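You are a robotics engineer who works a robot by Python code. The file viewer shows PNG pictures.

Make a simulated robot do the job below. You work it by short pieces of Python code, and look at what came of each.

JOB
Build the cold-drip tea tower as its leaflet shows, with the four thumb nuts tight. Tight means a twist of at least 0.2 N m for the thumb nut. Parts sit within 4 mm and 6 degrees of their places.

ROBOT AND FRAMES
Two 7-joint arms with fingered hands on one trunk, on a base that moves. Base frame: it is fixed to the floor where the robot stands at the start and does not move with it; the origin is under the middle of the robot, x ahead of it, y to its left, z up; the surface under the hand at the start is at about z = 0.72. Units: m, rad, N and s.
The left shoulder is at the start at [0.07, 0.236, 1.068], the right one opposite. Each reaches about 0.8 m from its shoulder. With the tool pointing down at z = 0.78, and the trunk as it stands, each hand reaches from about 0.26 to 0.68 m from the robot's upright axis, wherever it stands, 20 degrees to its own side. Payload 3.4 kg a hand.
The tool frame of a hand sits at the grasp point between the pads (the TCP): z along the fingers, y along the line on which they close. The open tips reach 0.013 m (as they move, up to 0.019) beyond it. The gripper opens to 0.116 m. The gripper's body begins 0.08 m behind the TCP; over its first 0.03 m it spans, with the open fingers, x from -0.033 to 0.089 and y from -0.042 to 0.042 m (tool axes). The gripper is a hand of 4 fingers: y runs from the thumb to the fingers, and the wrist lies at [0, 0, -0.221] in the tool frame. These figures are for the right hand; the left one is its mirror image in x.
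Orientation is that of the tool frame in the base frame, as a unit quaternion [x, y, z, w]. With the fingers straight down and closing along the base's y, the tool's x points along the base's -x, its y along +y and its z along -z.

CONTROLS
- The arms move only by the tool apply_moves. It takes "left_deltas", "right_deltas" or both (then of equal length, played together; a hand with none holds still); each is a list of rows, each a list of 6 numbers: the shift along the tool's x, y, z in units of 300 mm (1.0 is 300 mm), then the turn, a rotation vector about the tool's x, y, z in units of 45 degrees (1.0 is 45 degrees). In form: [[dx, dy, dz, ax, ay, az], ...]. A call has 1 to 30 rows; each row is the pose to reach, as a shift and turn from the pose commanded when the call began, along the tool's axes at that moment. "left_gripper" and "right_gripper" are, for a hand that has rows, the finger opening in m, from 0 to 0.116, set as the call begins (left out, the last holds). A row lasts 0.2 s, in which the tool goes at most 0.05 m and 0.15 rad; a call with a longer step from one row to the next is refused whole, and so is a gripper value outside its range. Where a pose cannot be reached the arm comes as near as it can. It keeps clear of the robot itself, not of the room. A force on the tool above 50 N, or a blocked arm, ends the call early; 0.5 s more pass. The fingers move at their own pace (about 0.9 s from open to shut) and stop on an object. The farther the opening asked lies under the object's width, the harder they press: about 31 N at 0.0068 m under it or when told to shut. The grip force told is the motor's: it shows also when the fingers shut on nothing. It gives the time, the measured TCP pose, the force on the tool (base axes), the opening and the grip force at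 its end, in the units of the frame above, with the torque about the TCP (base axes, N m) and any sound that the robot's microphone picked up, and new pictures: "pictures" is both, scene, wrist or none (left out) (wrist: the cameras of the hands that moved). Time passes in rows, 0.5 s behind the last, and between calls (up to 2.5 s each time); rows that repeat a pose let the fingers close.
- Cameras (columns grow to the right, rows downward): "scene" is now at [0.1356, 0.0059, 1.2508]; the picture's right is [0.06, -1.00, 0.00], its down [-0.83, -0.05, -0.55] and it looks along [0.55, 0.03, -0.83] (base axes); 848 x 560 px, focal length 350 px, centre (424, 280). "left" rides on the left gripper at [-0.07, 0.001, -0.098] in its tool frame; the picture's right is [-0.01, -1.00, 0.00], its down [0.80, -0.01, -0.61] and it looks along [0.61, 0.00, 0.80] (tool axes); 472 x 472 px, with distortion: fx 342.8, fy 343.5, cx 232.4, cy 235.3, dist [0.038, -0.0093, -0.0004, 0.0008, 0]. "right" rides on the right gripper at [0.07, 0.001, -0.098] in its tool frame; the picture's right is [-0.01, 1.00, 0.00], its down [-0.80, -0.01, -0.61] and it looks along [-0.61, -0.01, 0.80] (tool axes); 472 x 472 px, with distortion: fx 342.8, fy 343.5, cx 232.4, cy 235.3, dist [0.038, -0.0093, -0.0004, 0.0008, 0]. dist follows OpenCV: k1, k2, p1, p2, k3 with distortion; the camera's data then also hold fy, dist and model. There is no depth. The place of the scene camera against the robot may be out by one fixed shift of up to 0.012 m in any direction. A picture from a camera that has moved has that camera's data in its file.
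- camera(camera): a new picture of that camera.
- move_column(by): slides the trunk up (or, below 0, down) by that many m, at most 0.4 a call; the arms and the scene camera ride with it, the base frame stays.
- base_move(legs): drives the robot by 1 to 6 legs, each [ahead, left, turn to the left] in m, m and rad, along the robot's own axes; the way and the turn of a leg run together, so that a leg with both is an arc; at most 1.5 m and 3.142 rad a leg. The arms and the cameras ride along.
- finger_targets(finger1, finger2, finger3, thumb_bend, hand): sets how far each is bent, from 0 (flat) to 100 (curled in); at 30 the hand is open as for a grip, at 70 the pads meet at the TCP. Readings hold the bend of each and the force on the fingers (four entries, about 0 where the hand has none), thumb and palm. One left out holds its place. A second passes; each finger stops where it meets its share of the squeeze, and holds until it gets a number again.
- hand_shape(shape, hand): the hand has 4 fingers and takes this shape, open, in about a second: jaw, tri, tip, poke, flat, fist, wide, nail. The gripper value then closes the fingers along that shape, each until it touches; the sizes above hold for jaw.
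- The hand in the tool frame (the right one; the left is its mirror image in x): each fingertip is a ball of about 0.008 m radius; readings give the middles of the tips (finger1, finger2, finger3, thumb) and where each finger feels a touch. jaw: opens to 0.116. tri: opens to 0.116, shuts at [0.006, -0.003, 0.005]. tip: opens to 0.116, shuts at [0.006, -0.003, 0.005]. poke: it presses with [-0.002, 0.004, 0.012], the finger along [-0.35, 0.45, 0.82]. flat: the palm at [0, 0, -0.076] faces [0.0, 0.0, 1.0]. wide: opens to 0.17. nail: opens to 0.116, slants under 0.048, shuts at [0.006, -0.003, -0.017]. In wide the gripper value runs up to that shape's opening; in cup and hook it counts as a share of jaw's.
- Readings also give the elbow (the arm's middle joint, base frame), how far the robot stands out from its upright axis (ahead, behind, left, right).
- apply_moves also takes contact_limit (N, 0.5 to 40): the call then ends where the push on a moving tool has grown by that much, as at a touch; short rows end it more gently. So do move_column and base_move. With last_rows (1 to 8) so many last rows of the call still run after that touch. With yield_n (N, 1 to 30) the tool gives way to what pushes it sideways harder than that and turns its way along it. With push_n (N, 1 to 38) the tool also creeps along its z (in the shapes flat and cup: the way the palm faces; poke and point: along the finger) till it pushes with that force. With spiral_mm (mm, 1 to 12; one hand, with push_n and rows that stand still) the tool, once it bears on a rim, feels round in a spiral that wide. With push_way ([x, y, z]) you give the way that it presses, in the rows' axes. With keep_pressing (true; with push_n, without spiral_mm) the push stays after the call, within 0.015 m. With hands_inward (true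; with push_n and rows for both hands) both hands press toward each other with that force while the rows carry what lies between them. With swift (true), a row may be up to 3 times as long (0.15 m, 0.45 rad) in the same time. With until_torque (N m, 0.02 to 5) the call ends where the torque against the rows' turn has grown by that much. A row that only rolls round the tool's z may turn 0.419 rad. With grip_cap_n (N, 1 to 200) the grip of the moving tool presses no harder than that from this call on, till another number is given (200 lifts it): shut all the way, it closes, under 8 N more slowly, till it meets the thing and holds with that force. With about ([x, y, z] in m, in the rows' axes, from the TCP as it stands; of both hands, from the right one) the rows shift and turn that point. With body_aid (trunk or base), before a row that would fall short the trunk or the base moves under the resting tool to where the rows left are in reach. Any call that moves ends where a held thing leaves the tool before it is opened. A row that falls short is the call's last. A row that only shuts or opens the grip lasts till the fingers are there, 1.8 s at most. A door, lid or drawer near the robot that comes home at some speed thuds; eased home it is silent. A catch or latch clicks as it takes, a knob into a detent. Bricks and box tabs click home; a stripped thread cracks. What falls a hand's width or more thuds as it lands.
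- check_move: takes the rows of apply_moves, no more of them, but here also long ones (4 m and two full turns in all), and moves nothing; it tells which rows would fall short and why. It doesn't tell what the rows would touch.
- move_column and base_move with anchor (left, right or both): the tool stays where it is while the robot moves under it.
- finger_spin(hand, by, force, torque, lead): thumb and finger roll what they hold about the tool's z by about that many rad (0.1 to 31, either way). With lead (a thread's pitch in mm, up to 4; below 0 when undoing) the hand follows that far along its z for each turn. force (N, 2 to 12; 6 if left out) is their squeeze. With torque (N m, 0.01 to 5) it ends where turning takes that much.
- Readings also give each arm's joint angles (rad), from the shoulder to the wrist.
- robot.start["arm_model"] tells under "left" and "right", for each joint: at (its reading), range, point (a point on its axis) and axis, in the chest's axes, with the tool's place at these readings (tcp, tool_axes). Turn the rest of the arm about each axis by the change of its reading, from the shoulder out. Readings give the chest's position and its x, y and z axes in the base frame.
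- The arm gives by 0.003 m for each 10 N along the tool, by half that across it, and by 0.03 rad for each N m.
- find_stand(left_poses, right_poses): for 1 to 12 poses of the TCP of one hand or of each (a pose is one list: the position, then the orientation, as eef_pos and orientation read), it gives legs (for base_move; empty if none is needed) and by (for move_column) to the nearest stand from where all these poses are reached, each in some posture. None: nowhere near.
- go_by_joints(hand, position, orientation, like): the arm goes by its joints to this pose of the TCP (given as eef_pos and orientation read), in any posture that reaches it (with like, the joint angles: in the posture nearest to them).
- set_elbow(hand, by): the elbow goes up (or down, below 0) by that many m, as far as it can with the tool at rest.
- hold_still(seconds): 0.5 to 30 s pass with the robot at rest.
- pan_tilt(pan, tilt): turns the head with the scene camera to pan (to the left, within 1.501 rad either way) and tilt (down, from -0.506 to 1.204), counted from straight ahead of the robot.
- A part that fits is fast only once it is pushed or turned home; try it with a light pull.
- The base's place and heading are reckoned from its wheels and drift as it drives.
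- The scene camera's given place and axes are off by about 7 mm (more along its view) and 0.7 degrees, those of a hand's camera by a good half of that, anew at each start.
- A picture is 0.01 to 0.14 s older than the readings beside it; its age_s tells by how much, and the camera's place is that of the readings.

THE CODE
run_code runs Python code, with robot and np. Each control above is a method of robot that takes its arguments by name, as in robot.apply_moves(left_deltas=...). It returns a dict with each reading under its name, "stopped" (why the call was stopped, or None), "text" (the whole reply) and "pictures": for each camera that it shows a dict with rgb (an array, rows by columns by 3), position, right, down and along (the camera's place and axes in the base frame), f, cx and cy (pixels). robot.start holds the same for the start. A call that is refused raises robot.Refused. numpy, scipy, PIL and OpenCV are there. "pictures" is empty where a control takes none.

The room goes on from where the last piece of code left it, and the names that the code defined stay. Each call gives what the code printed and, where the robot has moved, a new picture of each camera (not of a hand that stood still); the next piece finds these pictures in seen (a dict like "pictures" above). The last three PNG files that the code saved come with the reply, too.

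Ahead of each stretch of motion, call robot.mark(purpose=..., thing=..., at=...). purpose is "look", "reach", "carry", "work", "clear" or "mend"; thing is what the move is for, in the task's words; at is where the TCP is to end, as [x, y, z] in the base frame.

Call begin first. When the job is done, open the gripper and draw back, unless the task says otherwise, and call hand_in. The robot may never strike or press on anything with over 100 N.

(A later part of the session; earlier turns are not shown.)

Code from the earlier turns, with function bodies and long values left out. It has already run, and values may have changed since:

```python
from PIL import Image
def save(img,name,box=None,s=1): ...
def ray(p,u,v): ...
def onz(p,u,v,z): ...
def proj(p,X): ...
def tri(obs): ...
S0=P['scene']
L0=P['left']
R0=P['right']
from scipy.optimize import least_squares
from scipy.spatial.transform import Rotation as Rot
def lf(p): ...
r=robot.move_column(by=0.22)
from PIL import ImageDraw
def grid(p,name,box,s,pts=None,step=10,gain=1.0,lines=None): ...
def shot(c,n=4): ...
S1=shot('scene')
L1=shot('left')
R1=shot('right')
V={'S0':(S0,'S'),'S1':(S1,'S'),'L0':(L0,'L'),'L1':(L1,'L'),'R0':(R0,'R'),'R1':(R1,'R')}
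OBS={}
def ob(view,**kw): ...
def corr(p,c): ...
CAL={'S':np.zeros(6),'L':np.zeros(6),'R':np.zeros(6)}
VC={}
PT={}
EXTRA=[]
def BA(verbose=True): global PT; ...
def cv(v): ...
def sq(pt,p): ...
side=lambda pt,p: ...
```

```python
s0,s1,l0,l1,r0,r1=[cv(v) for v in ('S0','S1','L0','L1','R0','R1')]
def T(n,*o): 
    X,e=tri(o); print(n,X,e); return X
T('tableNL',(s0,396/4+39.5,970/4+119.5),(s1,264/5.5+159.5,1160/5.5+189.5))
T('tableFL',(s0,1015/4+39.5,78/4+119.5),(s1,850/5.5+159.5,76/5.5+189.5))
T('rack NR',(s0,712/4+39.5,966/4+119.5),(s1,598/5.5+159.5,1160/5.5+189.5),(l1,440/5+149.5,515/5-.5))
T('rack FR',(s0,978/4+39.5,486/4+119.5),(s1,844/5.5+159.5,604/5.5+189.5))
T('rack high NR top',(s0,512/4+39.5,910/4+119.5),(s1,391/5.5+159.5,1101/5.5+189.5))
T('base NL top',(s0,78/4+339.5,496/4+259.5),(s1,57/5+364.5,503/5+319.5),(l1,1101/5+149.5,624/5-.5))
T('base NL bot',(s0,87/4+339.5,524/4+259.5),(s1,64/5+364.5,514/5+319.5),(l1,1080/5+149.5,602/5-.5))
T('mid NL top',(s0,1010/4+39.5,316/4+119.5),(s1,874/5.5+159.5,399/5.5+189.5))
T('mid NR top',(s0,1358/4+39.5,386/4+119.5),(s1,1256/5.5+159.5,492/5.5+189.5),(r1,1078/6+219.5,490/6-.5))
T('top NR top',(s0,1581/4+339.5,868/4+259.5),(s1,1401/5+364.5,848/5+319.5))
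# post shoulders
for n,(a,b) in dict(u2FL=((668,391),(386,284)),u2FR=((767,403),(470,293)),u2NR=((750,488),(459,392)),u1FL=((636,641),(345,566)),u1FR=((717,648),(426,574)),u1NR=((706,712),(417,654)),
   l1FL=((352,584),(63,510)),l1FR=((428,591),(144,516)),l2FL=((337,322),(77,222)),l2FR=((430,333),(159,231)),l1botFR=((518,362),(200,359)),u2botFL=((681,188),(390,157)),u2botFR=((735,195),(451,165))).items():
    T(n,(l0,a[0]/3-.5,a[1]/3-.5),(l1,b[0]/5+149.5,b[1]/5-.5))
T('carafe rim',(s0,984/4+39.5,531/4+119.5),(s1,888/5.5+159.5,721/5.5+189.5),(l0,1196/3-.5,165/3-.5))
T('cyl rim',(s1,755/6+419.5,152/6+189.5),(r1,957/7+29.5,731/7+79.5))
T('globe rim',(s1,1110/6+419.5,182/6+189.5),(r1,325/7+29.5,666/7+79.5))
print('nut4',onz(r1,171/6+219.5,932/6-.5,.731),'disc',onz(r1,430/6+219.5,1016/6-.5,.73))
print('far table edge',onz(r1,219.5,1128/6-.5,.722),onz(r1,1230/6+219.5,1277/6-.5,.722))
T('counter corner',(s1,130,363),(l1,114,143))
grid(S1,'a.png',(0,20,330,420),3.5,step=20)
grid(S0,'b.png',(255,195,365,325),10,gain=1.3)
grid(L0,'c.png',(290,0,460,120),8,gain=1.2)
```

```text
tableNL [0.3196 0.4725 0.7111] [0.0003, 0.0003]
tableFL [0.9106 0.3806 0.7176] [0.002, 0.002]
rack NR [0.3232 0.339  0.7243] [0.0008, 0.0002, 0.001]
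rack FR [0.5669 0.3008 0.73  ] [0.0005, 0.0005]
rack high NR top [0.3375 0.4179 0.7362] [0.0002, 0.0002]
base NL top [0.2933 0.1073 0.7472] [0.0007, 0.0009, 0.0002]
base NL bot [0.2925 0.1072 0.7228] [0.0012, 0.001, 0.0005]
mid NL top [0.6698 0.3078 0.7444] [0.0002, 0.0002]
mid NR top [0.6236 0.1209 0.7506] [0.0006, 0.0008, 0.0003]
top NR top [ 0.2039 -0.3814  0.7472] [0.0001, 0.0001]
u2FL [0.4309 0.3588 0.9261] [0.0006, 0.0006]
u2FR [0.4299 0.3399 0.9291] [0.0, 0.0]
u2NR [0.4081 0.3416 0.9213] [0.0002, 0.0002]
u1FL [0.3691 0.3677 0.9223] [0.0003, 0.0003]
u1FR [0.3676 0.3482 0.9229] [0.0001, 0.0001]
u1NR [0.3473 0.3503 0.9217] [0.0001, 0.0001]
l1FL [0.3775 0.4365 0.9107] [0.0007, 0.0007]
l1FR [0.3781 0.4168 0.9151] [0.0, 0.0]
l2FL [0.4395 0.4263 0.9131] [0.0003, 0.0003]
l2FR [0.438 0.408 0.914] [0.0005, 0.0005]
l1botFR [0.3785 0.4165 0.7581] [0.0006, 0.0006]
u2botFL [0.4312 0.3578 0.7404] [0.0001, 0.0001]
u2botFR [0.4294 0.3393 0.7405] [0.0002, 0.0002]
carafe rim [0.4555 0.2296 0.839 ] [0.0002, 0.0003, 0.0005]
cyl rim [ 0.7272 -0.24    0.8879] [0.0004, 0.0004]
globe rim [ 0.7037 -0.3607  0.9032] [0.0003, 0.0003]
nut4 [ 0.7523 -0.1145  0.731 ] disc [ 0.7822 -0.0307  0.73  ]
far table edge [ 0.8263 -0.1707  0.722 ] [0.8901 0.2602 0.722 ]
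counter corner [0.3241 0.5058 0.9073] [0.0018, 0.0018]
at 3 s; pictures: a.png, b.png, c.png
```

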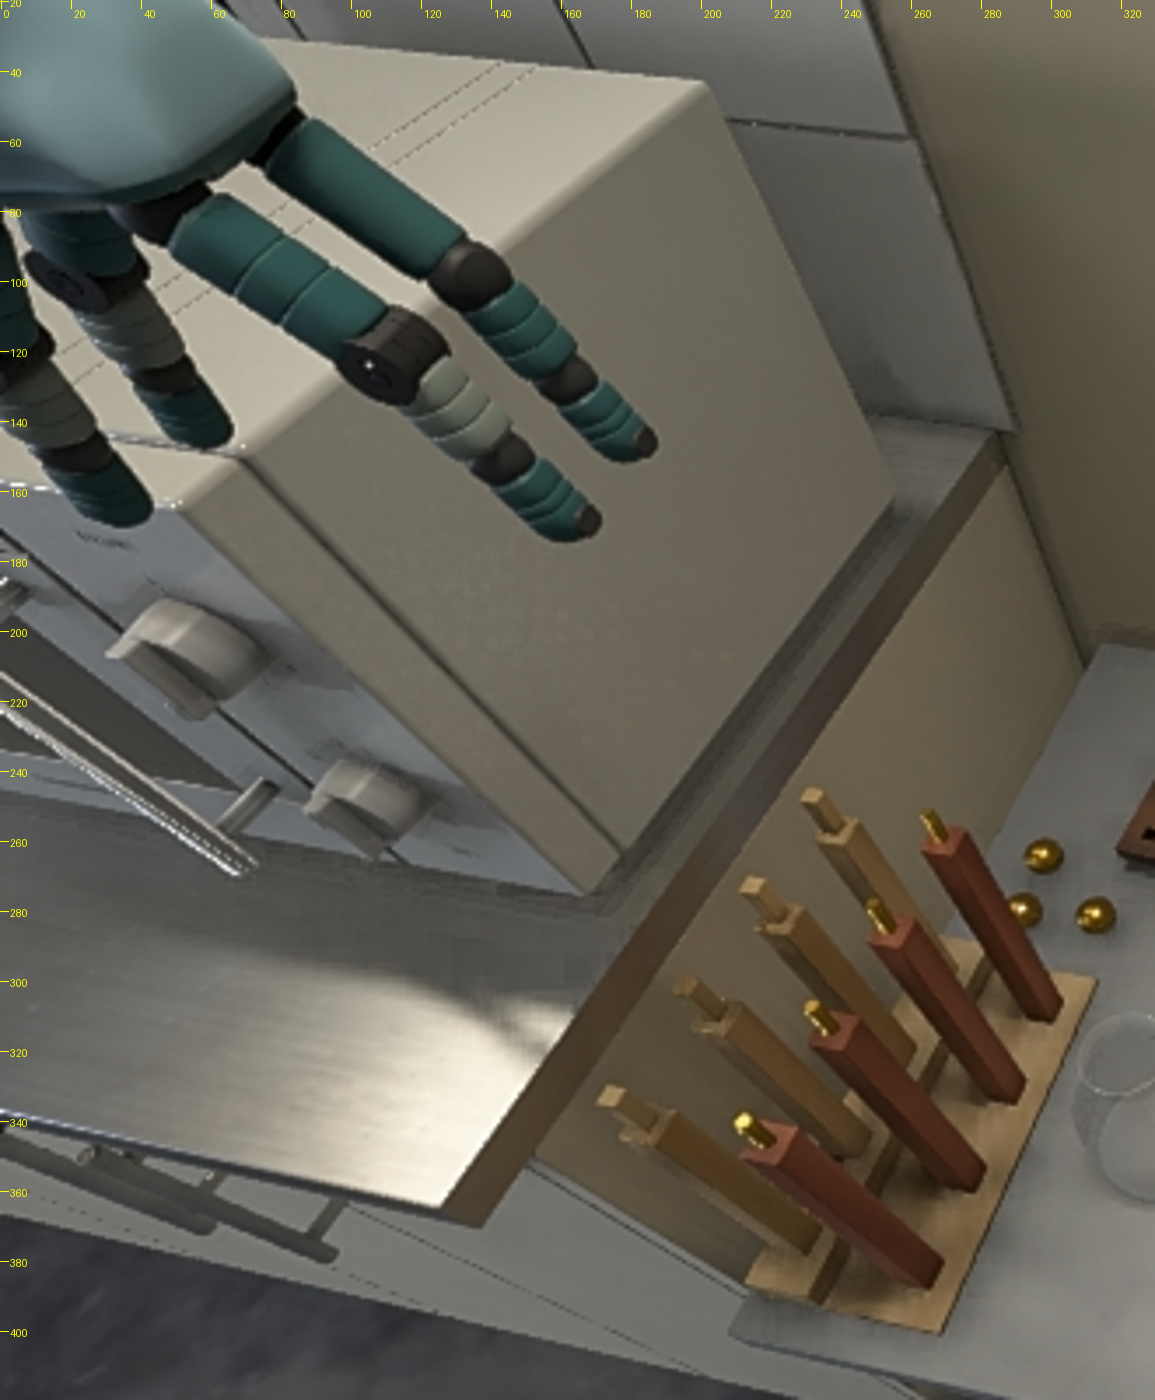

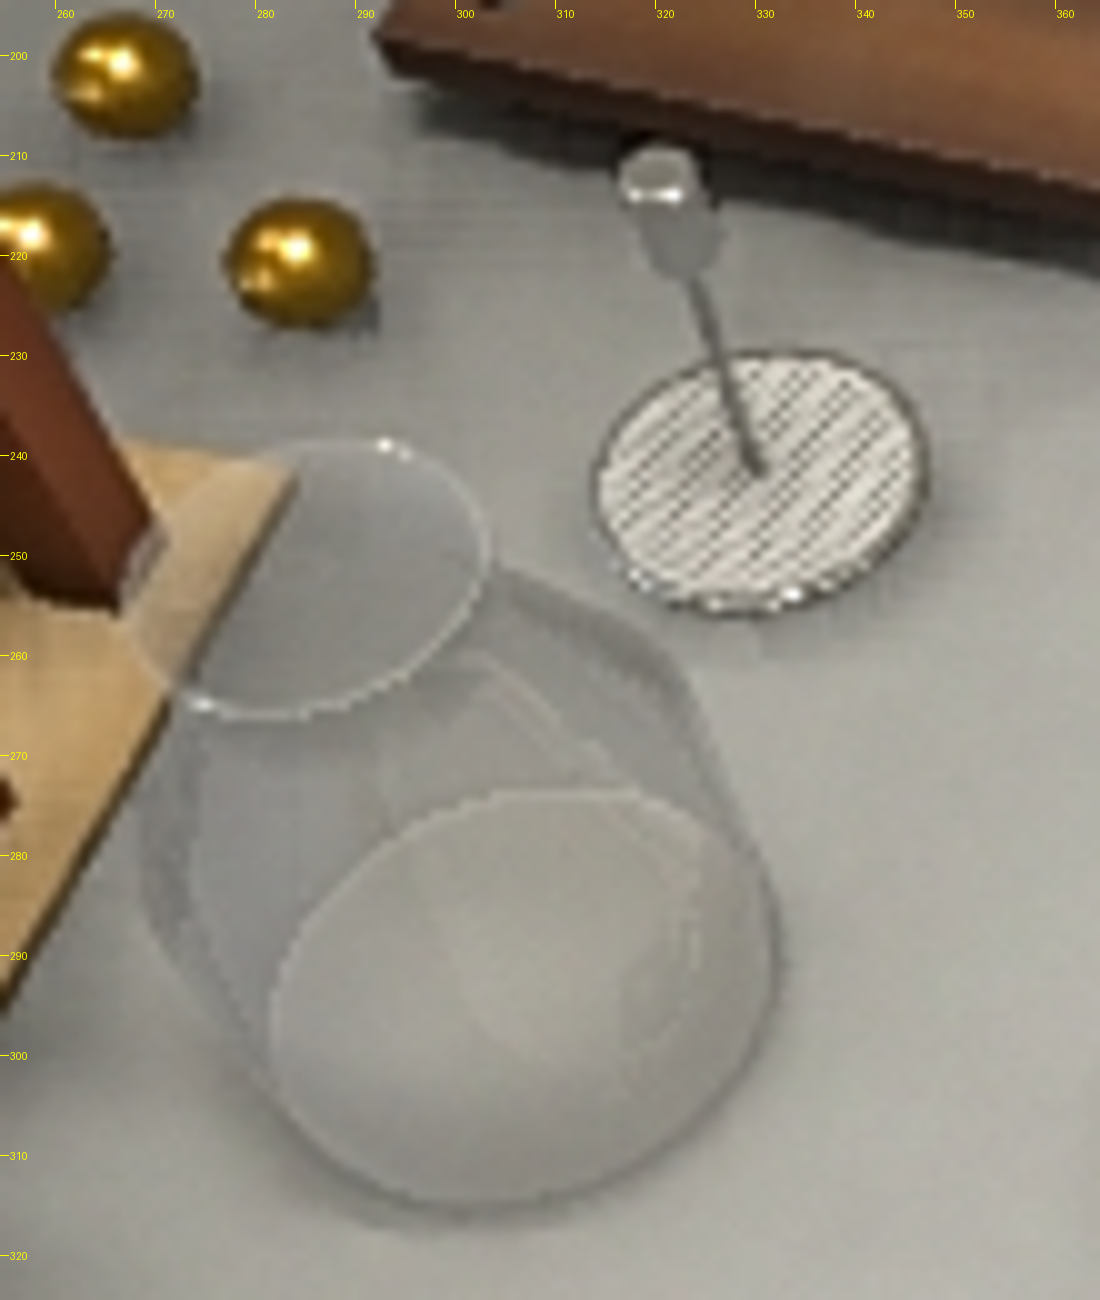

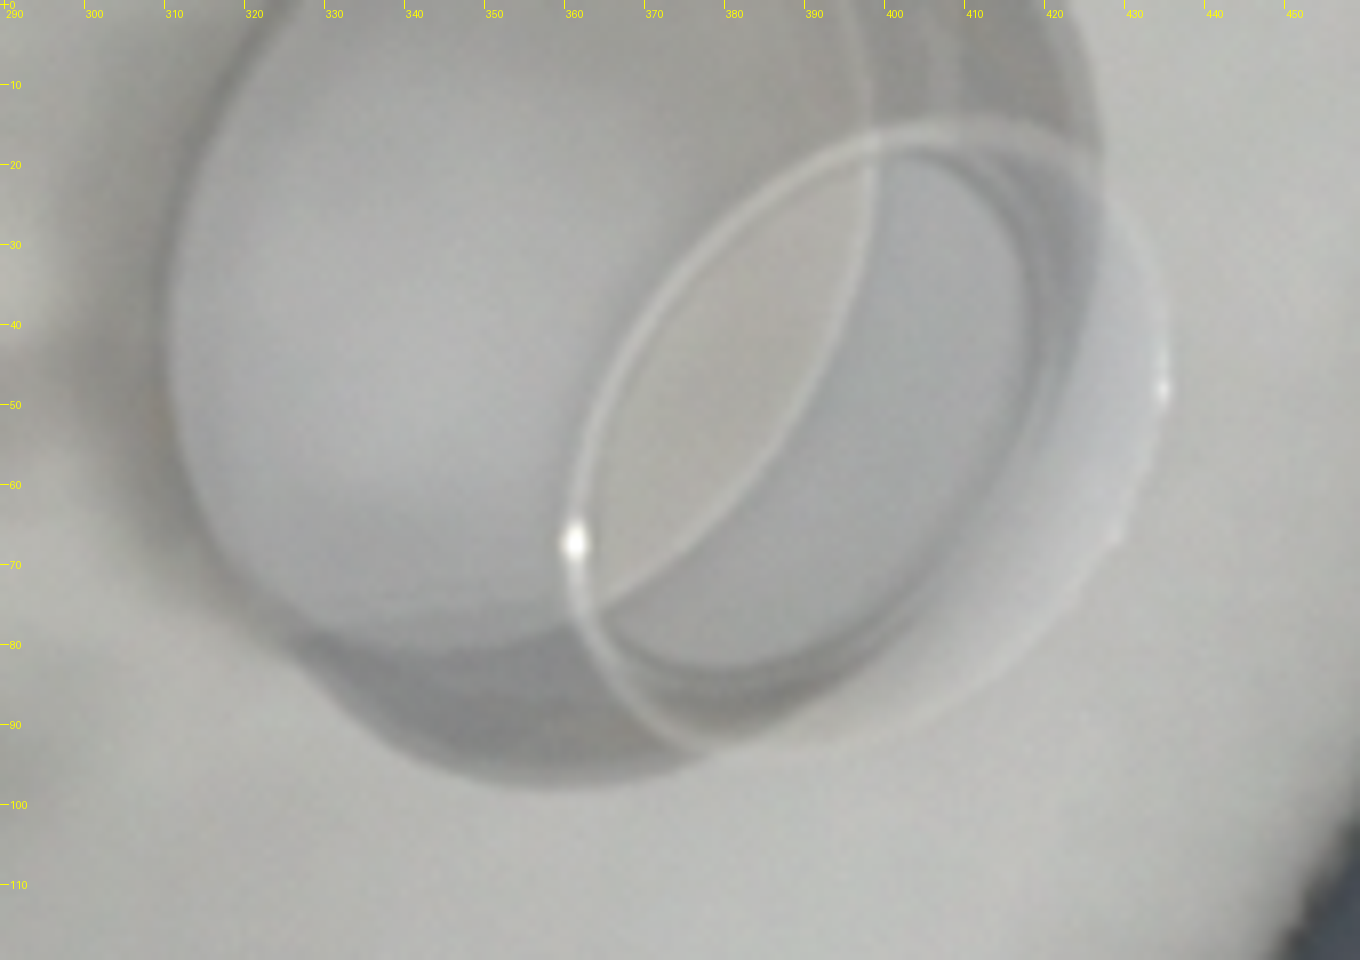

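```python
def px(pts,x0,y0,s): return [(x/s+x0-.5,y/s+y0-.5) for x,y in pts]
def fitcirc(obs,x0,fixz=None,fixr=None):
    def res(x):
        z=fixz if fixz is not None else x[2]; R=fixr if fixr else x[3]
        return np.array([np.linalg.norm(onz(p,u,v,z)[:2]-x[:2])-R for p,pts in obs for u,v in pts]+[(x[2]-z)*1e-2,(x[3]-R)*1e-2])
    s=least_squares(res,x0,x_scale=1e-3); return s.x,round(float(np.abs(s.fun).max()),4)
def circ(c,R,n=48): 
    t=np.linspace(0,2*np.pi,n+1); return np.array(c)+R*np.stack([np.cos(t),np.sin(t),0*t],1)
print('carafe rim',fitcirc([(s0,px([(385,443),(490,550),(410,675),(270,717),(200,704),(124,610),(260,458)],255,195,10)),(l0,px([(572,540),(640,330),(880,135),(980,122),(1120,205),(1167,370),(1115,535),(920,712),(740,752),(600,635)],290,0,8))],[.455,.23,.84,.027]))
print('carafe bottom',fitcirc([(s0,px([(470,1215),(660,1150),(780,960),(330,1160)],255,195,10)),(l0,px([(165,340),(200,150),(215,550)],290,0,8))],[.455,.23,.724,.04],fixz=.724))
print('ring',fitcirc([(s1,px([(340,191),(466,315),(340,440),(217,315),(255,225),(428,403)],365,320,5)),(l1,px([(1340,440),(1450,545),(1580,200),(1420,275)],150,0,5))],[.372,0,.75,.047]))
print('cyl rim',fitcirc([(s1,px([(657,140),(740,89),(832,127),(854,170)],420,190,6)),(r1,px([(783,720),(940,578),(1128,740),(975,882),(868,845)],30,80,7))],[.727,-.24,.888,.035]))
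print('globe rim',fitcirc([(s1,px([(1022,165),(1090,122),(1155,141),(1199,200),(1080,229)],420,190,6)),(r1,px([(490,710),(466,632),(290,522),(360,808),(225,745)],30,80,7))],[.70,-.36,.9,.03]))
print('filter',fitcirc([(s0,px([(592,490),(780,350),(930,470),(740,616)],255,195,10))],[.57,.21,.727,.03],fixz=.727))
print('lid',fitcirc([(s0,px([(670,570),(755,479),(877,600),(790,690)],340,260,4)),(s1,px([(605,560),(690,479),(794,600),(710,682)],365,320,5))],[.28,-.14,.735,.035]))
print('lidknob',fitcirc([(s0,px([(764,563),(790,538),(815,563),(790,588)],340,260,4))],[.28,-.14,.759,.035],fixz=.759))
print('disc',fitcirc([(r1,px([(303,1030),(445,897),(558,1000),(415,1134)],220,0,6))],[.78,-.03,.73,.035],fixz=.73))
print('dischub',fitcirc([(r1,px([(385,1045),(438,992),(480,1030),(428,1085)],220,0,6))],[.78,-.03,.745,.035],fixz=.745))
print('midhole',fitcirc([(s1,px([(1094,295),(1138,262),(1176,290),(1130,324)],160,190,5.5))],[.78,.2,.749,.035],fixz=.749))
print('tophole',fitcirc([(s0,px([(1154,490),(1205,446),(1288,525),(1240,575)],340,260,4))],[.3,-.3,.749,.035],fixz=.75))
print('nut',fitcirc([(s0,px([(225,262),(298,197),(375,262),(300,328)],255,195,10))],[.62,.3,.73,.01],fixz=.731))
for n,q in dict(rackFL=(1234,790),rackFR=(252,628)).items(): print(n,[onz(r1,q[0]/7+29.5,q[1]/7+79.5,z) for z in (.74,.76,.78)])
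print('counter',[onz(s1,u,v,.905) for u,v in [(125.5,364.5),(283,143),(0,337),(166,275),(254,163)]])
T('ovenNRbot',(s1,166,275),(s0,70,183))
T('ovenFRbot',(s1,254.5,163),(s0,210,60))
T('counterFR',(s1,283,143),(s0,247,50))
c0=np.mean([PT['b'+k] for k in ('FL','FR','NL','NR')],0); d=PT['bFL']-PT['bNL']; YAW=np.arctan2(d[1],d[0]); print(c0,YAW)
def tf(X): return Rot.from_euler('z',-YAW).apply(np.array(X)-[c0[0],c0[1],0])
def ft(X): return Rot.from_euler('z',YAW).apply(X)+[c0[0],c0[1],0]
for k,v in PT.items(): print(k,tf(v))
print(tf([[0.3241,0.5058,0.9073],[0.3196,0.4725,0.71],[0.7272,-0.24,0.8879],[0.7037,-0.3607,0.9032],[.7523,-.1145,.73],[.7822,-.0307,.73],[.8263,-.1707,.722],[0,0,0]]))
```

```text
carafe rim (array([0.4547, 0.2296, 0.8402, 0.0261]), 0.0008)
carafe bottom (array([0.4545, 0.2292, 0.724 , 0.0441]), 0.0013)
ring (array([0.3724, 0.0001, 0.7532, 0.051 ]), 0.0007)
cyl rim (array([ 0.7313, -0.2418,  0.8819,  0.0366]), 0.0009)
globe rim (array([ 0.7043, -0.3604,  0.9036,  0.0308]), 0.0011)
filter (array([0.5712, 0.2106, 0.727 , 0.0331]), 0.0006)
lid (array([ 0.2823, -0.1435,  0.7323,  0.0367]), 0.0003)
lidknob (array([ 0.2811, -0.1421,  0.759 ,  0.0086]), 0.0001)
disc (array([ 0.7837, -0.0306,  0.73  ,  0.0411]), 0.0005)
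dischub (array([ 0.7828, -0.0318,  0.745 ,  0.0155]), 0.0006)
midhole (array([43.3568, 46.0753,  0.749 , 62.6217]), 0.0142)
tophole (array([ 0.3114, -0.3007,  0.75  ,  0.0228]), 0.0003)
nut (array([0.6195, 0.3139, 0.731 , 0.0169]), 0.0017)
rackFL [array([ 0.827 , -0.1975,  0.74  ]), array([ 0.8154, -0.1955,  0.76  ]), array([ 0.8039, -0.1935,  0.78  ])]
rackFR [array([ 0.7758, -0.4603,  0.74  ]), array([ 0.766 , -0.4495,  0.76  ]), array([ 0.7561, -0.4387,  0.78  ])]
counter [array([0.3226, 0.5118, 0.905 ]), array([0.9356, 0.4223, 0.905 ]), array([0.3586, 0.7564, 0.905 ]), array([0.5035, 0.5301, 0.905 ]), array([0.85  , 0.4714, 0.905 ])]
ovenNRbot [0.4896 0.5091 0.9271] [0.0005, 0.0005]
ovenFRbot [0.7921 0.4279 0.9521] [0.0036, 0.0036]
counterFR [0.9165 0.4133 0.9181] [0.0009, 0.0009]
[0.3723 0.0002 0.7491] -0.15034496242823275
bFL [0.0749 0.0749 0.7491]
bFR [ 0.0749 -0.0749  0.7491]
bNL [-0.0748  0.0749  0.7491]
bNR [-0.0749 -0.0749  0.7491]
fk [0.1581 0.233  0.816 ]
fs [0.1671 0.24   0.7275]
l1 [-0.0686  0.4226  0.9415]
l2 [-0.0065  0.4226  0.9415]
l3 [0.0551 0.4224 0.9415]
l4 [0.117  0.4224 0.9415]
lfTL [0.264  0.0625 0.985 ]
lk [-0.069  -0.1545  0.759 ]
mFL [0.4129 0.3155 0.7493]
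mFR [0.402  0.1663 0.7493]
mNL [0.2636 0.3264 0.7493]
mNR [0.2527 0.1772 0.7493]
n1 [0.2398 0.4058 0.7312]
n2 [0.1983 0.3479 0.7296]
tFL [ 0.06   -0.2316  0.7505]
tFR [ 0.0595 -0.3814  0.7505]
tNL [-0.0898 -0.2312  0.7504]
tNR [-0.0902 -0.3809  0.7505]
u1 [-0.0685  0.353   0.9438]
u2 [-0.0063  0.3532  0.9437]
u3 [0.0549 0.3526 0.9438]
u4 [0.1171 0.3529 0.9438]
[[-0.1234  0.4927  0.9073]
 [-0.1229  0.4591  0.71  ]
 [ 0.3869 -0.1843  0.8879]
 [ 0.3817 -0.3072  0.9032]
 [ 0.3929 -0.0565  0.73  ]
 [ 0.4099  0.0308  0.73  ]
 [ 0.4745 -0.101   0.722 ]
 [-0.3681 -0.056   0.    ]]
at 3 s; pictures: none, as the robot has not moved
```

```python
T('white btn',(s0,478,523),(s1,469,523))
T('red btn',(s0,376,516),(s1,385,517))
T('base front',(s0,400,479),(s1,405,487))
for z in (0,.08): print('wall foot',z,tf([onz(s1,u,v,z) for u,v in [(546,490),(547,550)]]),tf([onz(s0,u,v,z) for u,v in [(565,480),(566,545)]]))
for p,u,v in [(s1,640,200),(s1,740,40),(s0,700,100),(s0,750,35)]:
    o,d=ray(p,u,v); o=tf(o); d=Rot.from_euler('z',-YAW).apply(d); print('corner',[o+d*(a-o[0])/d[0] for a in (.48,.5)])
print('table right',tf([onz(s1,614,375,.722),onz(s1,610,350,.722),onz(s1,627,494,.722)]))
print('legs',tf(T('legR',(s0,531,475),(s1,515,481))),tf(T('legL',(s0,307,427),(s1,322,441))))
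grid(L1,'a.png',(250,100,472,440),4,step=20,gain=1.3)
grid(S1,'b.png',(0,400,848,560),2,step=40,gain=1.6)
print(robot.check_move(left_deltas=[[0,-.4,1.2,0,0,0]]))
print(robot.find_stand(right_poses=[[.7523,-.1145,.735,0,1,0,0]]))
print(robot.find_stand(right_poses=[[.7043,-.36,.88,0,1,0,0]]))
```

```text
white btn [ 0.136  -0.1331  0.1664] [0.0007, 0.0007]
red btn [0.1368 0.1105 0.3172] [0.0004, 0.0004]
base front [0.2024 0.0569 0.4309] [0.0002, 0.0002]
wall foot 0 [[-0.0587 -0.443   0.    ]
 [-0.2324 -0.4484  0.    ]] [[-0.0455 -0.4396  0.    ]
 [-0.2102 -0.4396  0.    ]]
wall foot 0.08 [[-0.0681 -0.4204  0.08  ]
 [-0.2323 -0.4256  0.08  ]] [[-0.0574 -0.4134  0.08  ]
 [-0.2115 -0.4133  0.08  ]]
corner [array([ 0.48  , -0.401 ,  0.8899]), array([ 0.5   , -0.4115,  0.8737])]
corner [array([ 0.48  , -0.3889,  1.2224]), array([ 0.5   , -0.399 ,  1.2156])]
corner [array([ 0.48  , -0.3896,  0.9098]), array([ 0.5   , -0.3997,  0.9003])]
corner [array([ 0.48  , -0.3992,  1.0131]), array([ 0.5   , -0.4096,  1.0065])]
table right [[ 0.105  -0.3808  0.722 ]
 [ 0.1633 -0.3774  0.722 ]
 [-0.1196 -0.3831  0.722 ]]
legR [ 0.2629 -0.3049  0.0701] [0.0009, 0.0009]
legL [0.3569 0.3935 0.057 ] [0.0029, 0.0029]
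legs [-0.0625 -0.3181  0.0701] [-0.0742  0.3865  0.057 ]
{'stopped': None, 'text': 'every row is in reach\nleft fingertips at the last pose, as now bent (base frame): [[0.451, 0.297, 0.881], [0.413, 0.297, 0.881], [0.413, 0.165, 0.881], [0.451, 0.165, 0.881]]', 'every row is in reach': '', 'left fingertips at the last pose, as now bent (base frame)': [[0.451, 0.297, 0.881], [0.413, 0.297, 0.881], [0.413, 0.165, 0.881], [0.451, 0.165, 0.881]], 'pictures': {}}
{'stopped': None, 'text': 'legs: [[0.225, 0.075, 0.0]]\nby: -0.3', 'legs': [[0.225, 0.075, 0.0]], 'by': -0.3, 'pictures': {}}
{'stopped': None, 'text': 'legs: [[0.225, 0.0, 0.0]]\nby: 0.0', 'legs': [[0.225, 0.0, 0.0]], 'by': 0.0, 'pictures': {}}
at 3 s; pictures: scene, a.png, b.png
```

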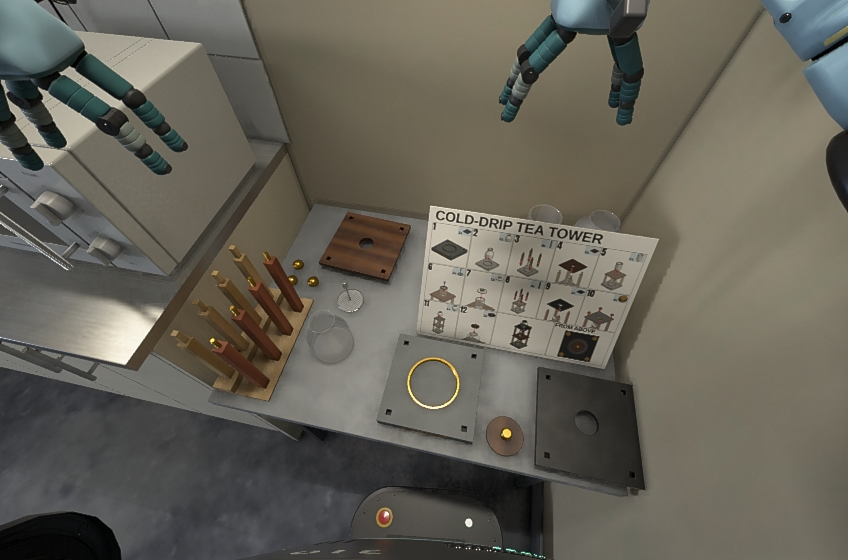

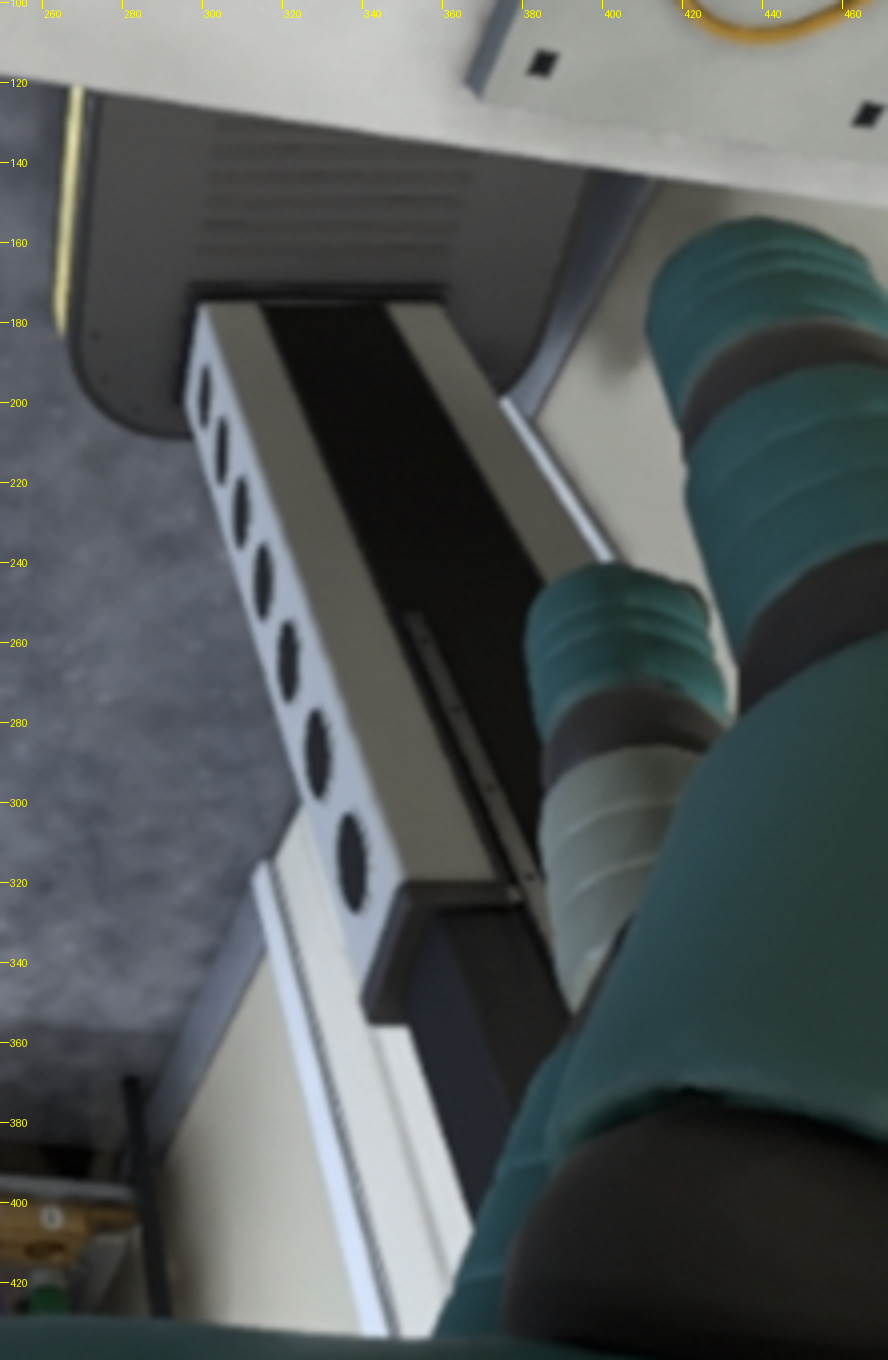

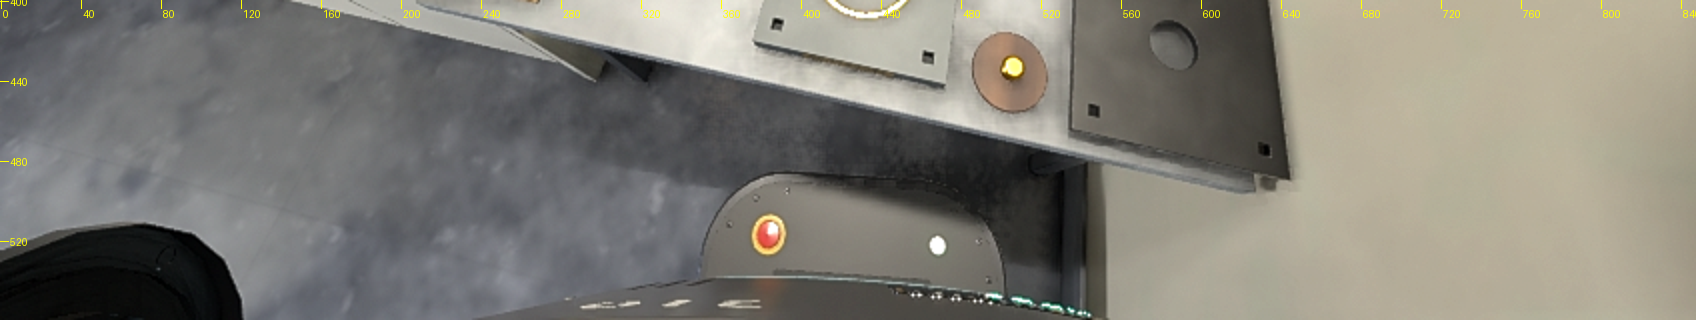

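```python
print('neck',fitcirc([(l0,px([(900,155),(1030,330),(900,610),(720,668),(605,630),(990,200)],290,0,8))],[.455,.23,.82,.02],fixz=.82))
print('neck',fitcirc([(l0,px([(900,155),(1030,330),(900,610),(720,668),(605,630),(990,200)],290,0,8))],[.455,.23,.81,.02],fixz=.81))
print('neck',fitcirc([(l0,px([(900,155),(1030,330),(900,610),(720,668),(605,630),(990,200)],290,0,8))],[.455,.23,.83,.02],fixz=.83))
last=r
def pose(r,h): return np.array(r[h+'_eef_pos'],float),Rot.from_quat(r[h+'_orientation'])
def ballo(p,C,R=.008):
    o=np.array(p['position']); d=C-o; d/=np.linalg.norm(d); u=np.cross(d,[1,0.1,0]);u/=np.linalg.norm(u);v=np.cross(d,u)
    t=np.linspace(0,2*np.pi,25); return proj(p,C+R*(np.outer(np.cos(t),u)+np.outer(np.sin(t),v)))
rr=robot.camera(camera='left'); print(rr['text']); print(r['left_eef_pos'],r['left_orientation'])
for h,p,n in (('left',l1,'a.png'),('right',r1,'b.png')):
    X,Q=pose(r,h)
    grid(p,n,(0,130,472,330),3.3,step=20,gain=1.5,lines=[ballo(p,X+Q.apply(t)) for t in r[h+'_fingertips']])
for h,p in (('left',L0),('right',R0)):
    X,Q=pose(robot.start,h); print(Q.inv().apply(p['position']-X),Q.inv().apply([p['right'],p['down'],p['along']]))
for h,p in (('left',L1),('right',R1)):
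    X,Q=pose(r,h); print(Q.inv().apply(p['position']-X),Q.inv().apply([p['right'],p['down'],p['along']]))
```

```text
neck (array([0.4537, 0.2291, 0.82  , 0.0227]), 0.0006)
neck (array([0.452 , 0.225 , 0.81  , 0.0235]), 0.0006)
neck (array([0.4554, 0.2332, 0.83  , 0.022 ]), 0.0005)
taken
[0.4335, 0.3527, 1.2451] [-0.001, 1.0, -0.002, -0.002]
[-0.0696 -0.0011 -0.0981] [[-0.007  -1.      0.0034]
 [ 0.7955 -0.0076 -0.6059]
 [ 0.6058 -0.0016  0.7956]]
[ 0.0704  0.0017 -0.0964] [[-0.0087  1.      0.0003]
 [-0.7953 -0.0067 -0.6063]
 [-0.6062 -0.0056  0.7953]]
[-0.0709 -0.0002 -0.0975] [[-0.0062 -1.      0.002 ]
 [ 0.7957 -0.0061 -0.6055]
 [ 0.6055 -0.0022  0.7958]]
[ 0.0691  0.0007 -0.098 ] [[-0.0086  1.     -0.0022]
 [-0.7954 -0.0081 -0.606 ]
 [-0.606  -0.0035  0.7954]]
at 3 s; pictures: a.png, b.png
```

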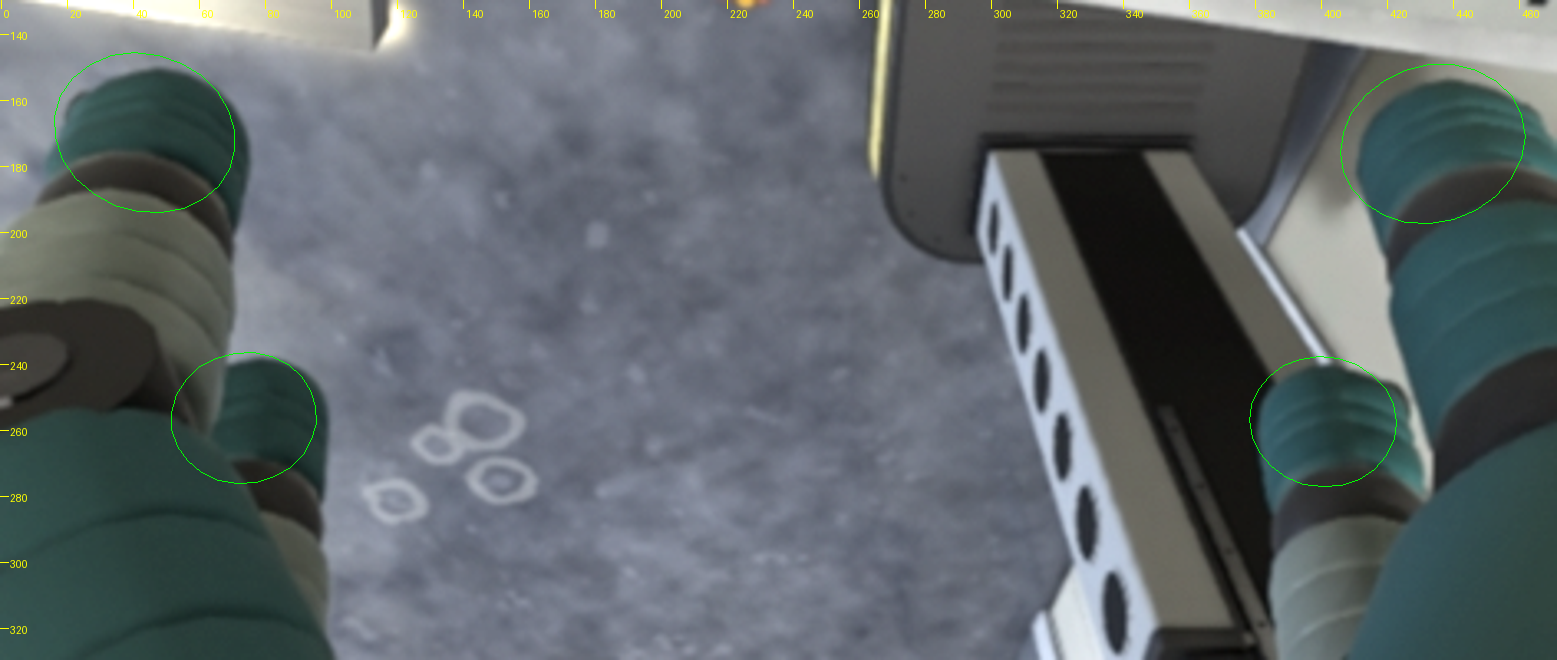

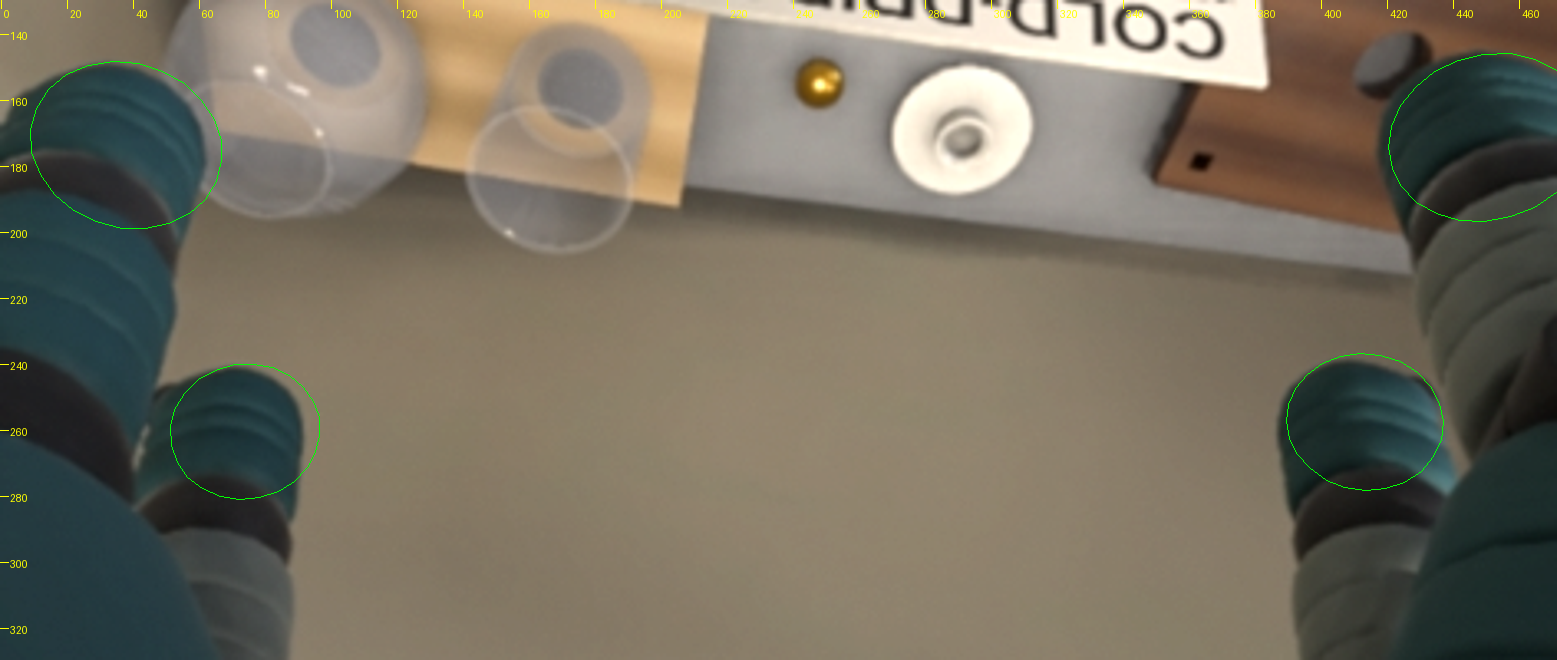

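```python
def ortho(M):
    U,_,W=np.linalg.svd(M); return U@W
MOUNT={'right':(np.array([.070,.0005,-.0978]),ortho(np.array([[-.0076,1,-.002],[-.7955,-.0072,-.606],[-.606,-.0032,.7955]]).T)),
       'left':(np.array([-.070,.0005,-.0978]),ortho(np.array([[-.0076,-1,.002],[.7955,-.0072,-.606],[.606,-.0032,.7955]]).T))}
def camat(p,h,X,Q):
    q=dict(p); t,M=MOUNT[h]; q['position']=X+Q.apply(t); q['right'],q['down'],q['along']=(Q.as_matrix()@M).T; q['tool']=(X,Q); return q
def fused(p,r,h):
    t,M=MOUNT[h]; X,Q=pose(r,h)
    Qc=Rot.from_matrix(ortho(np.array([p['right'],p['down'],p['along']]).T)@M.T)
    Qm=Rot.concatenate([Q,Qc]).mean(weights=[.4,.6]); Xc=np.array(p['position'])-Qm.apply(t)
    return camat(p,h,(X+Xc)/2,Qm)
V['L0']=(fused(L0,robot.start,'left'),'L');V['R0']=(fused(R0,robot.start,'right'),'R');V['L1']=(fused(L1,r,'left'),'L');V['R1']=(fused(R1,r,'right'),'R')
TIPO={'left':([0,1,3,2],[(74.5,178),(99,258),(410.5,180),(380.5,259)],[(47,150.5),(78,237.5),(438,153.5),(400,240.5)]),
      'right':([3,2,0,1],[(61.5,177),(91,262),(417,174),(386,258)],[(32,149),(70,240.5),(450,145),(409,238.5)])}
TIPS0={h:np.array(r[h+'_fingertips']) for h in TIPO}
def tipres(pt,cal,raw=False):
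    A=[];B=[]
    for h,(ids,sd,tp) in TIPO.items():
        q=corr(camat(L0,h,np.zeros(3),Rot.identity()),cal[h[0].upper()])
        for i,s_,t_ in zip(ids,sd,tp):
            for lst,uv in ((A,s_),(B,t_)):
                o,d=ray(q,*uv); lst.append(np.linalg.norm(np.cross(TIPS0[h][i]-o,d)))
    A=np.array(A);B=np.array(B)
    if raw: return A,B
    return np.concatenate([(A-A.mean())/.0003,(B-B.mean())/.0004,[(A.mean()-.008)/.0005,(B.mean()-.0075)/.001]])
EXTRA.append(tipres)
BA(); print(tipres(PT,CAL,True))
for k,v in PT.items(): print(k,v)
AM=robot.start['arm_model']
def fk(h,q):
    m=AM[h]; R_=np.eye(3); t=np.zeros(3); pts=[]; axs=[]
    for i in range(7):
        p=np.array(m['point'][i]); a=np.array(m['axis'][i]); a=a/np.linalg.norm(a)
        pts.append(R_@p+t); axs.append(R_@a)
        Ri=Rot.from_rotvec(a*(q[i]-m['at'][i])).as_matrix()
        t=R_@(p-Ri@p)+t; R_=R_@Ri
    return R_@np.array(m['tcp'])+t, R_@ortho(np.array(m['tool_axes']).T), np.array(pts), np.array(axs)
for h in AM:
    X,M,pts,_=fk(h,r[h+'_joint angles']); C=np.array(r['chest axes']).T
    print(h,C@X+r['chest position'],r[h+'_eef_pos'],C@pts[3]+r['chest position'],r[h+'_elbow'],np.linalg.norm(pts[3]-pts[1]),np.linalg.norm(pts[5]-pts[3]))
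    print(fk(h,np.zeros(7))[2])
```

```text
cost 22.775689379991803 233
{'S': array([ 0.0002, -0.0018,  0.0057,  0.0107,  0.0004,  0.001 ]), 'L': array([-0.0044, -0.0006, -0.0049, -0.0004,  0.0075, -0.0002]), 'R': array([-0.0022, -0.0006,  0.0018,  0.0001, -0.0019, -0.0007])}
L0 rms 0.22 [] [-0.0002  0.0001 -0.0002  0.     -0.0004  0.0006]
L1 rms 0.24 [] [ 0.     -0.      0.0001  0.0001  0.001  -0.0004]
R1 rms 0.10 [] [-0.0002 -0.0001  0.     -0.     -0.0002 -0.0001]
S0 rms 0.17 [] [-0.0001 -0.0002 -0.0001  0.0002  0.0002  0.0002]
S1 rms 0.17 [] [ 0.0001  0.0002  0.0001  0.0001 -0.0002 -0.0002]
(array([0.0079, 0.008 , 0.0076, 0.0082, 0.0081, 0.0078, 0.0079, 0.0081]), array([0.0065, 0.0075, 0.0069, 0.0071, 0.0069, 0.007 , 0.0075, 0.0067]))
bFL [0.4591 0.0643 0.7484]
bFR [ 0.4368 -0.0838  0.7484]
bNL [0.3109 0.0866 0.7484]
bNR [ 0.2886 -0.0615  0.7484]
fk [0.5647 0.2083 0.8156]
fs [0.5746 0.2139 0.7272]
l1 [0.3686 0.4295 0.9413]
l2 [0.4301 0.4203 0.9412]
l3 [0.491  0.4109 0.9413]
l4 [0.5523 0.4017 0.9413]
lfTL [0.6439 0.0239 0.9848]
lk [ 0.2826 -0.1412  0.7585]
mFL [0.8291 0.2521 0.7489]
mFR [0.796 0.106 0.749]
mNL [0.683  0.2851 0.749 ]
mNR [0.6499 0.139  0.749 ]
n1 [0.6712 0.3671 0.731 ]
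n2 [0.6216 0.3159 0.7293]
tFL [ 0.3987 -0.2367  0.7498]
tFR [ 0.3759 -0.3848  0.7498]
tNL [ 0.2506 -0.214   0.7498]
tNR [ 0.2279 -0.3621  0.7498]
u1 [0.3584 0.3606 0.9436]
u2 [0.42   0.3516 0.9434]
u3 [0.4804 0.3419 0.9435]
u4 [0.5419 0.333  0.9436]
left [0.4298 0.3514 1.2462] [0.4335, 0.3527, 1.2451] [0.1892 0.4805 1.3318] [0.1899, 0.4797, 1.3324] 0.2749969840361391 0.30484648345134563
[[ 0.0668  0.1682  0.0004]
 [ 0.0668  0.2351  0.0004]
 [ 0.0671  0.2352 -0.0817]
 [ 0.0963  0.2353 -0.273 ]
 [ 0.0679  0.2354 -0.3702]
 [ 0.0684  0.2356 -0.5765]
 [ 0.0686  0.2358 -0.6315]]
right [ 0.5487 -0.1363  1.2424] [0.5525, -0.136, 1.24] [ 0.3309 -0.3059  1.3352] [0.3318, -0.3046, 1.336] 0.27506724075477595 0.3048009126394053
[[ 0.0668 -0.1701  0.0001]
 [ 0.0669 -0.237   0.    ]
 [ 0.067  -0.2369 -0.0821]
 [ 0.0962 -0.2368 -0.2735]
 [ 0.0679 -0.2367 -0.3706]
 [ 0.0686 -0.2365 -0.577 ]
 [ 0.0687 -0.2364 -0.632 ]]
at 3 s; pictures: none, as the robot has not moved
```

```python
from scipy.spatial.transform import Slerp
c0=np.mean([PT['b'+k] for k in ('FL','FR','NL','NR')],0); d=PT['bFL']-PT['bNL']; YAW=np.arctan2(d[1],d[0])
DOWN=Rot.from_quat([0,1,0,0])
def QD(yaw=0.): return Rot.from_euler('z',YAW+yaw)*DOWN
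CMD={h:(V[h[0].upper()+'1'][0]['tool']) for h in ('left','right')}
def path(X0,Q0,wps,v=.04,w=.125,rad=.04,ease=2.0):
    Xs=[np.array(X0,float)]+[np.array(x,float) for x,_ in wps]; Qs=[Q0]
    for _,q in wps: Qs.append(q if q is not None else Qs[-1])
    n=len(Xs); sl=Slerp(np.arange(n),Rot.concatenate(Qs))
    L=[max(np.linalg.norm(Xs[i+1]-Xs[i]),1e-6) for i in range(n-1)]
    lin=lambda t:np.array([np.interp(t,np.arange(n),[x[k] for x in Xs]) for k in range(3)])
    ts=np.linspace(0,n-1,200*(n-1)+1); Pn=[]
    for t in ts:
        i=int(round(t)); p=lin(t)
        if 0<i<n-1:
            rr=min(rad,L[i-1]/2,L[i]/2); a=rr/L[i-1]; b=rr/L[i]
            if i-a<t<i+b:
                s=.5*(t-(i-a))/a if t<i else .5+.5*(t-i)/b
                p=(1-s)**2*lin(i-a)+2*s*(1-s)*Xs[i]+s*s*lin(i+b)
        Pn.append(p)
    Pn=np.array(Pn); Qn=sl(ts)
    ds=np.maximum(np.linalg.norm(np.diff(Pn,axis=0),axis=1)/v,(Qn[1:]*Qn[:-1].inv()).magnitude()/w)+1e-9
    s=np.concatenate([[0],np.cumsum(ds)]); N=max(1,int(np.ceil(s[-1]+ease-1e-6)))
    k=np.arange(N)+.5; sp=np.minimum(1,np.minimum(k,N-k)/max(ease,1e-6)*1.0+.12); u=np.cumsum(sp)/sp.sum()*s[-1]
    tt=np.clip(np.interp(u,s,ts),0,n-1)
    return [(np.array([np.interp(t,ts,Pn[:,k]) for k in range(3)]),sl(t)) for t in tt]
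def rows(h,poses):
    X0,Q0=CMD[h]
    return [list(map(float,np.concatenate([Q0.inv().apply(X-X0)/.3,(Q0.inv()*Q).as_rotvec()/(np.pi/4)]))) for X,Q in poses]
def brief(r,h):
    X,Q=pose(r,h); e=(Q*QD().inv()).as_rotvec()
    print(h,'t',r.get('clock'),'stop',r['stopped'],'X',X,'tab',tf(X),'rot',e.round(3),'F',r[h+'_wrist_force'],'T',r[h+'_ft_torque'],'gap',r[h+'_finger_gap'],'grip',r[h+'_grip_force'])
    print('   q',r[h+'_joint angles'],'elbow(tab)',tf(r[h+'_elbow']),'chest',r['chest position'],'ff',r[h+'_finger forces'])
    known=('left_','right_','clock','trunk travel','robot x','stands out','chest','head pan')
    for l in r['text'].split('\n'):
        if not l.startswith(known) or 'touch' in l: print('   |',l)
def play(h,poses,grip=None,show=True,blend=.35,**kw):
    global last
    a={h+'_deltas':rows(h,poses)}
    if grip is not None: a[h+'_gripper']=float(grip)
    r=robot.apply_moves(**a,**kw); last=r
    X,Q=pose(r,h); Xc,Qc=poses[-1]
    if r['stopped'] or any(k in kw for k in('push_n','yield_n','spiral_mm')) or np.linalg.norm(X-Xc)>.006: CMD[h]=(X,Q)
    else: CMD[h]=(Xc+blend*(X-Xc),Rot.concatenate([Qc,Q]).mean(weights=[1-blend,blend]))
    if show: brief(r,h)
    return r
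def go(h,wps,grip=None,v=.04,w=.125,rad=.04,ease=2.0,hold=0,**kw):
    ps=path(*CMD[h],wps,v,w,rad,ease); ps+=[ps[-1]]*hold
    return play(h,ps,grip,**kw)
def chk(h,wps,**kw):
    ps=path(*CMD[h],wps,**kw); print(len(ps),robot.check_move(**{h+'_deltas':rows(h,ps[:30])})['text'])
def view(name,c,n=3):
    ps=[robot.camera(camera=c)['pictures'][c] for _ in range(n)]
    p=dict(ps[-1]); p['rgb']=np.round(np.mean([q['rgb'].astype(float) for q in ps],0)).astype(np.uint8)
    if c!='scene': p=fused(p,last,c)
    V[name]=(p,c[0].upper()); return cv(name)
def mark(p,t,at): robot.mark(purpose=p,thing=t,at=[round(float(x),4) for x in at])
up=lambda z:np.array([0,0,z])
s0,s1,l0,l1,r0,r1=[cv(v) for v in ('S0','S1','L0','L1','R0','R1')]
rimS0=px([(385,443),(490,550),(410,675),(270,717),(200,704),(124,610),(260,458)],255,195,10); rimL0=px([(572,540),(640,330),(880,135),(980,122),(1120,205),(1167,370),(1115,535),(920,712),(740,752),(600,635)],290,0,8)
car,e=fitcirc([(s0,rimS0),(l0,rimL0)],[.455,.23,.84,.027]); print(car,e)
tgt=np.array([car[0],car[1],.885])
w=[(tgt+up(.14),QD()),(tgt,QD())]
chk('left',w)
mark('reach','carafe',[car[0],car[1],.826])
go('left',w,grip=.075,rad=.08)
l2=view('L2','left'); s2=view('S2','scene')
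grid(l2,'a.png',(0,0,472,472),3,step=20,lines=[proj(l2,circ(car[:3],car[3]))])
```

```text
[0.4558 0.2309 0.8399 0.0261] 0.0008
12 every row is in reach
left fingertips at the last pose, as now bent (base frame): [[0.484, 0.293, 0.881], [0.446, 0.299, 0.881], [0.427, 0.168, 0.88], [0.464, 0.162, 0.88]]
left t 7.0 stop None X [0.4551 0.2313 0.8856] tab [0.0462 0.2395 0.8856] rot [ 0.004 -0.004 -0.003] F [-0.9, 0.1, -0.4] T [0.03, -0.02, 0.01] gap 0.075 grip 0.0
   q [1.262, 0.892, -1.738, 1.724, 1.29, -1.203, 2.321] elbow(tab) [-0.1839  0.4061  1.2246] chest [0.0036, 0.0004, 1.2879] ff [0.0, 0.1, 0.0, 0.1, 0.0, 0.0]
   | left joints allow a turn about the tool's z of: [5.236, -0.698]
at 7 s; pictures: scene, left, a.png
```

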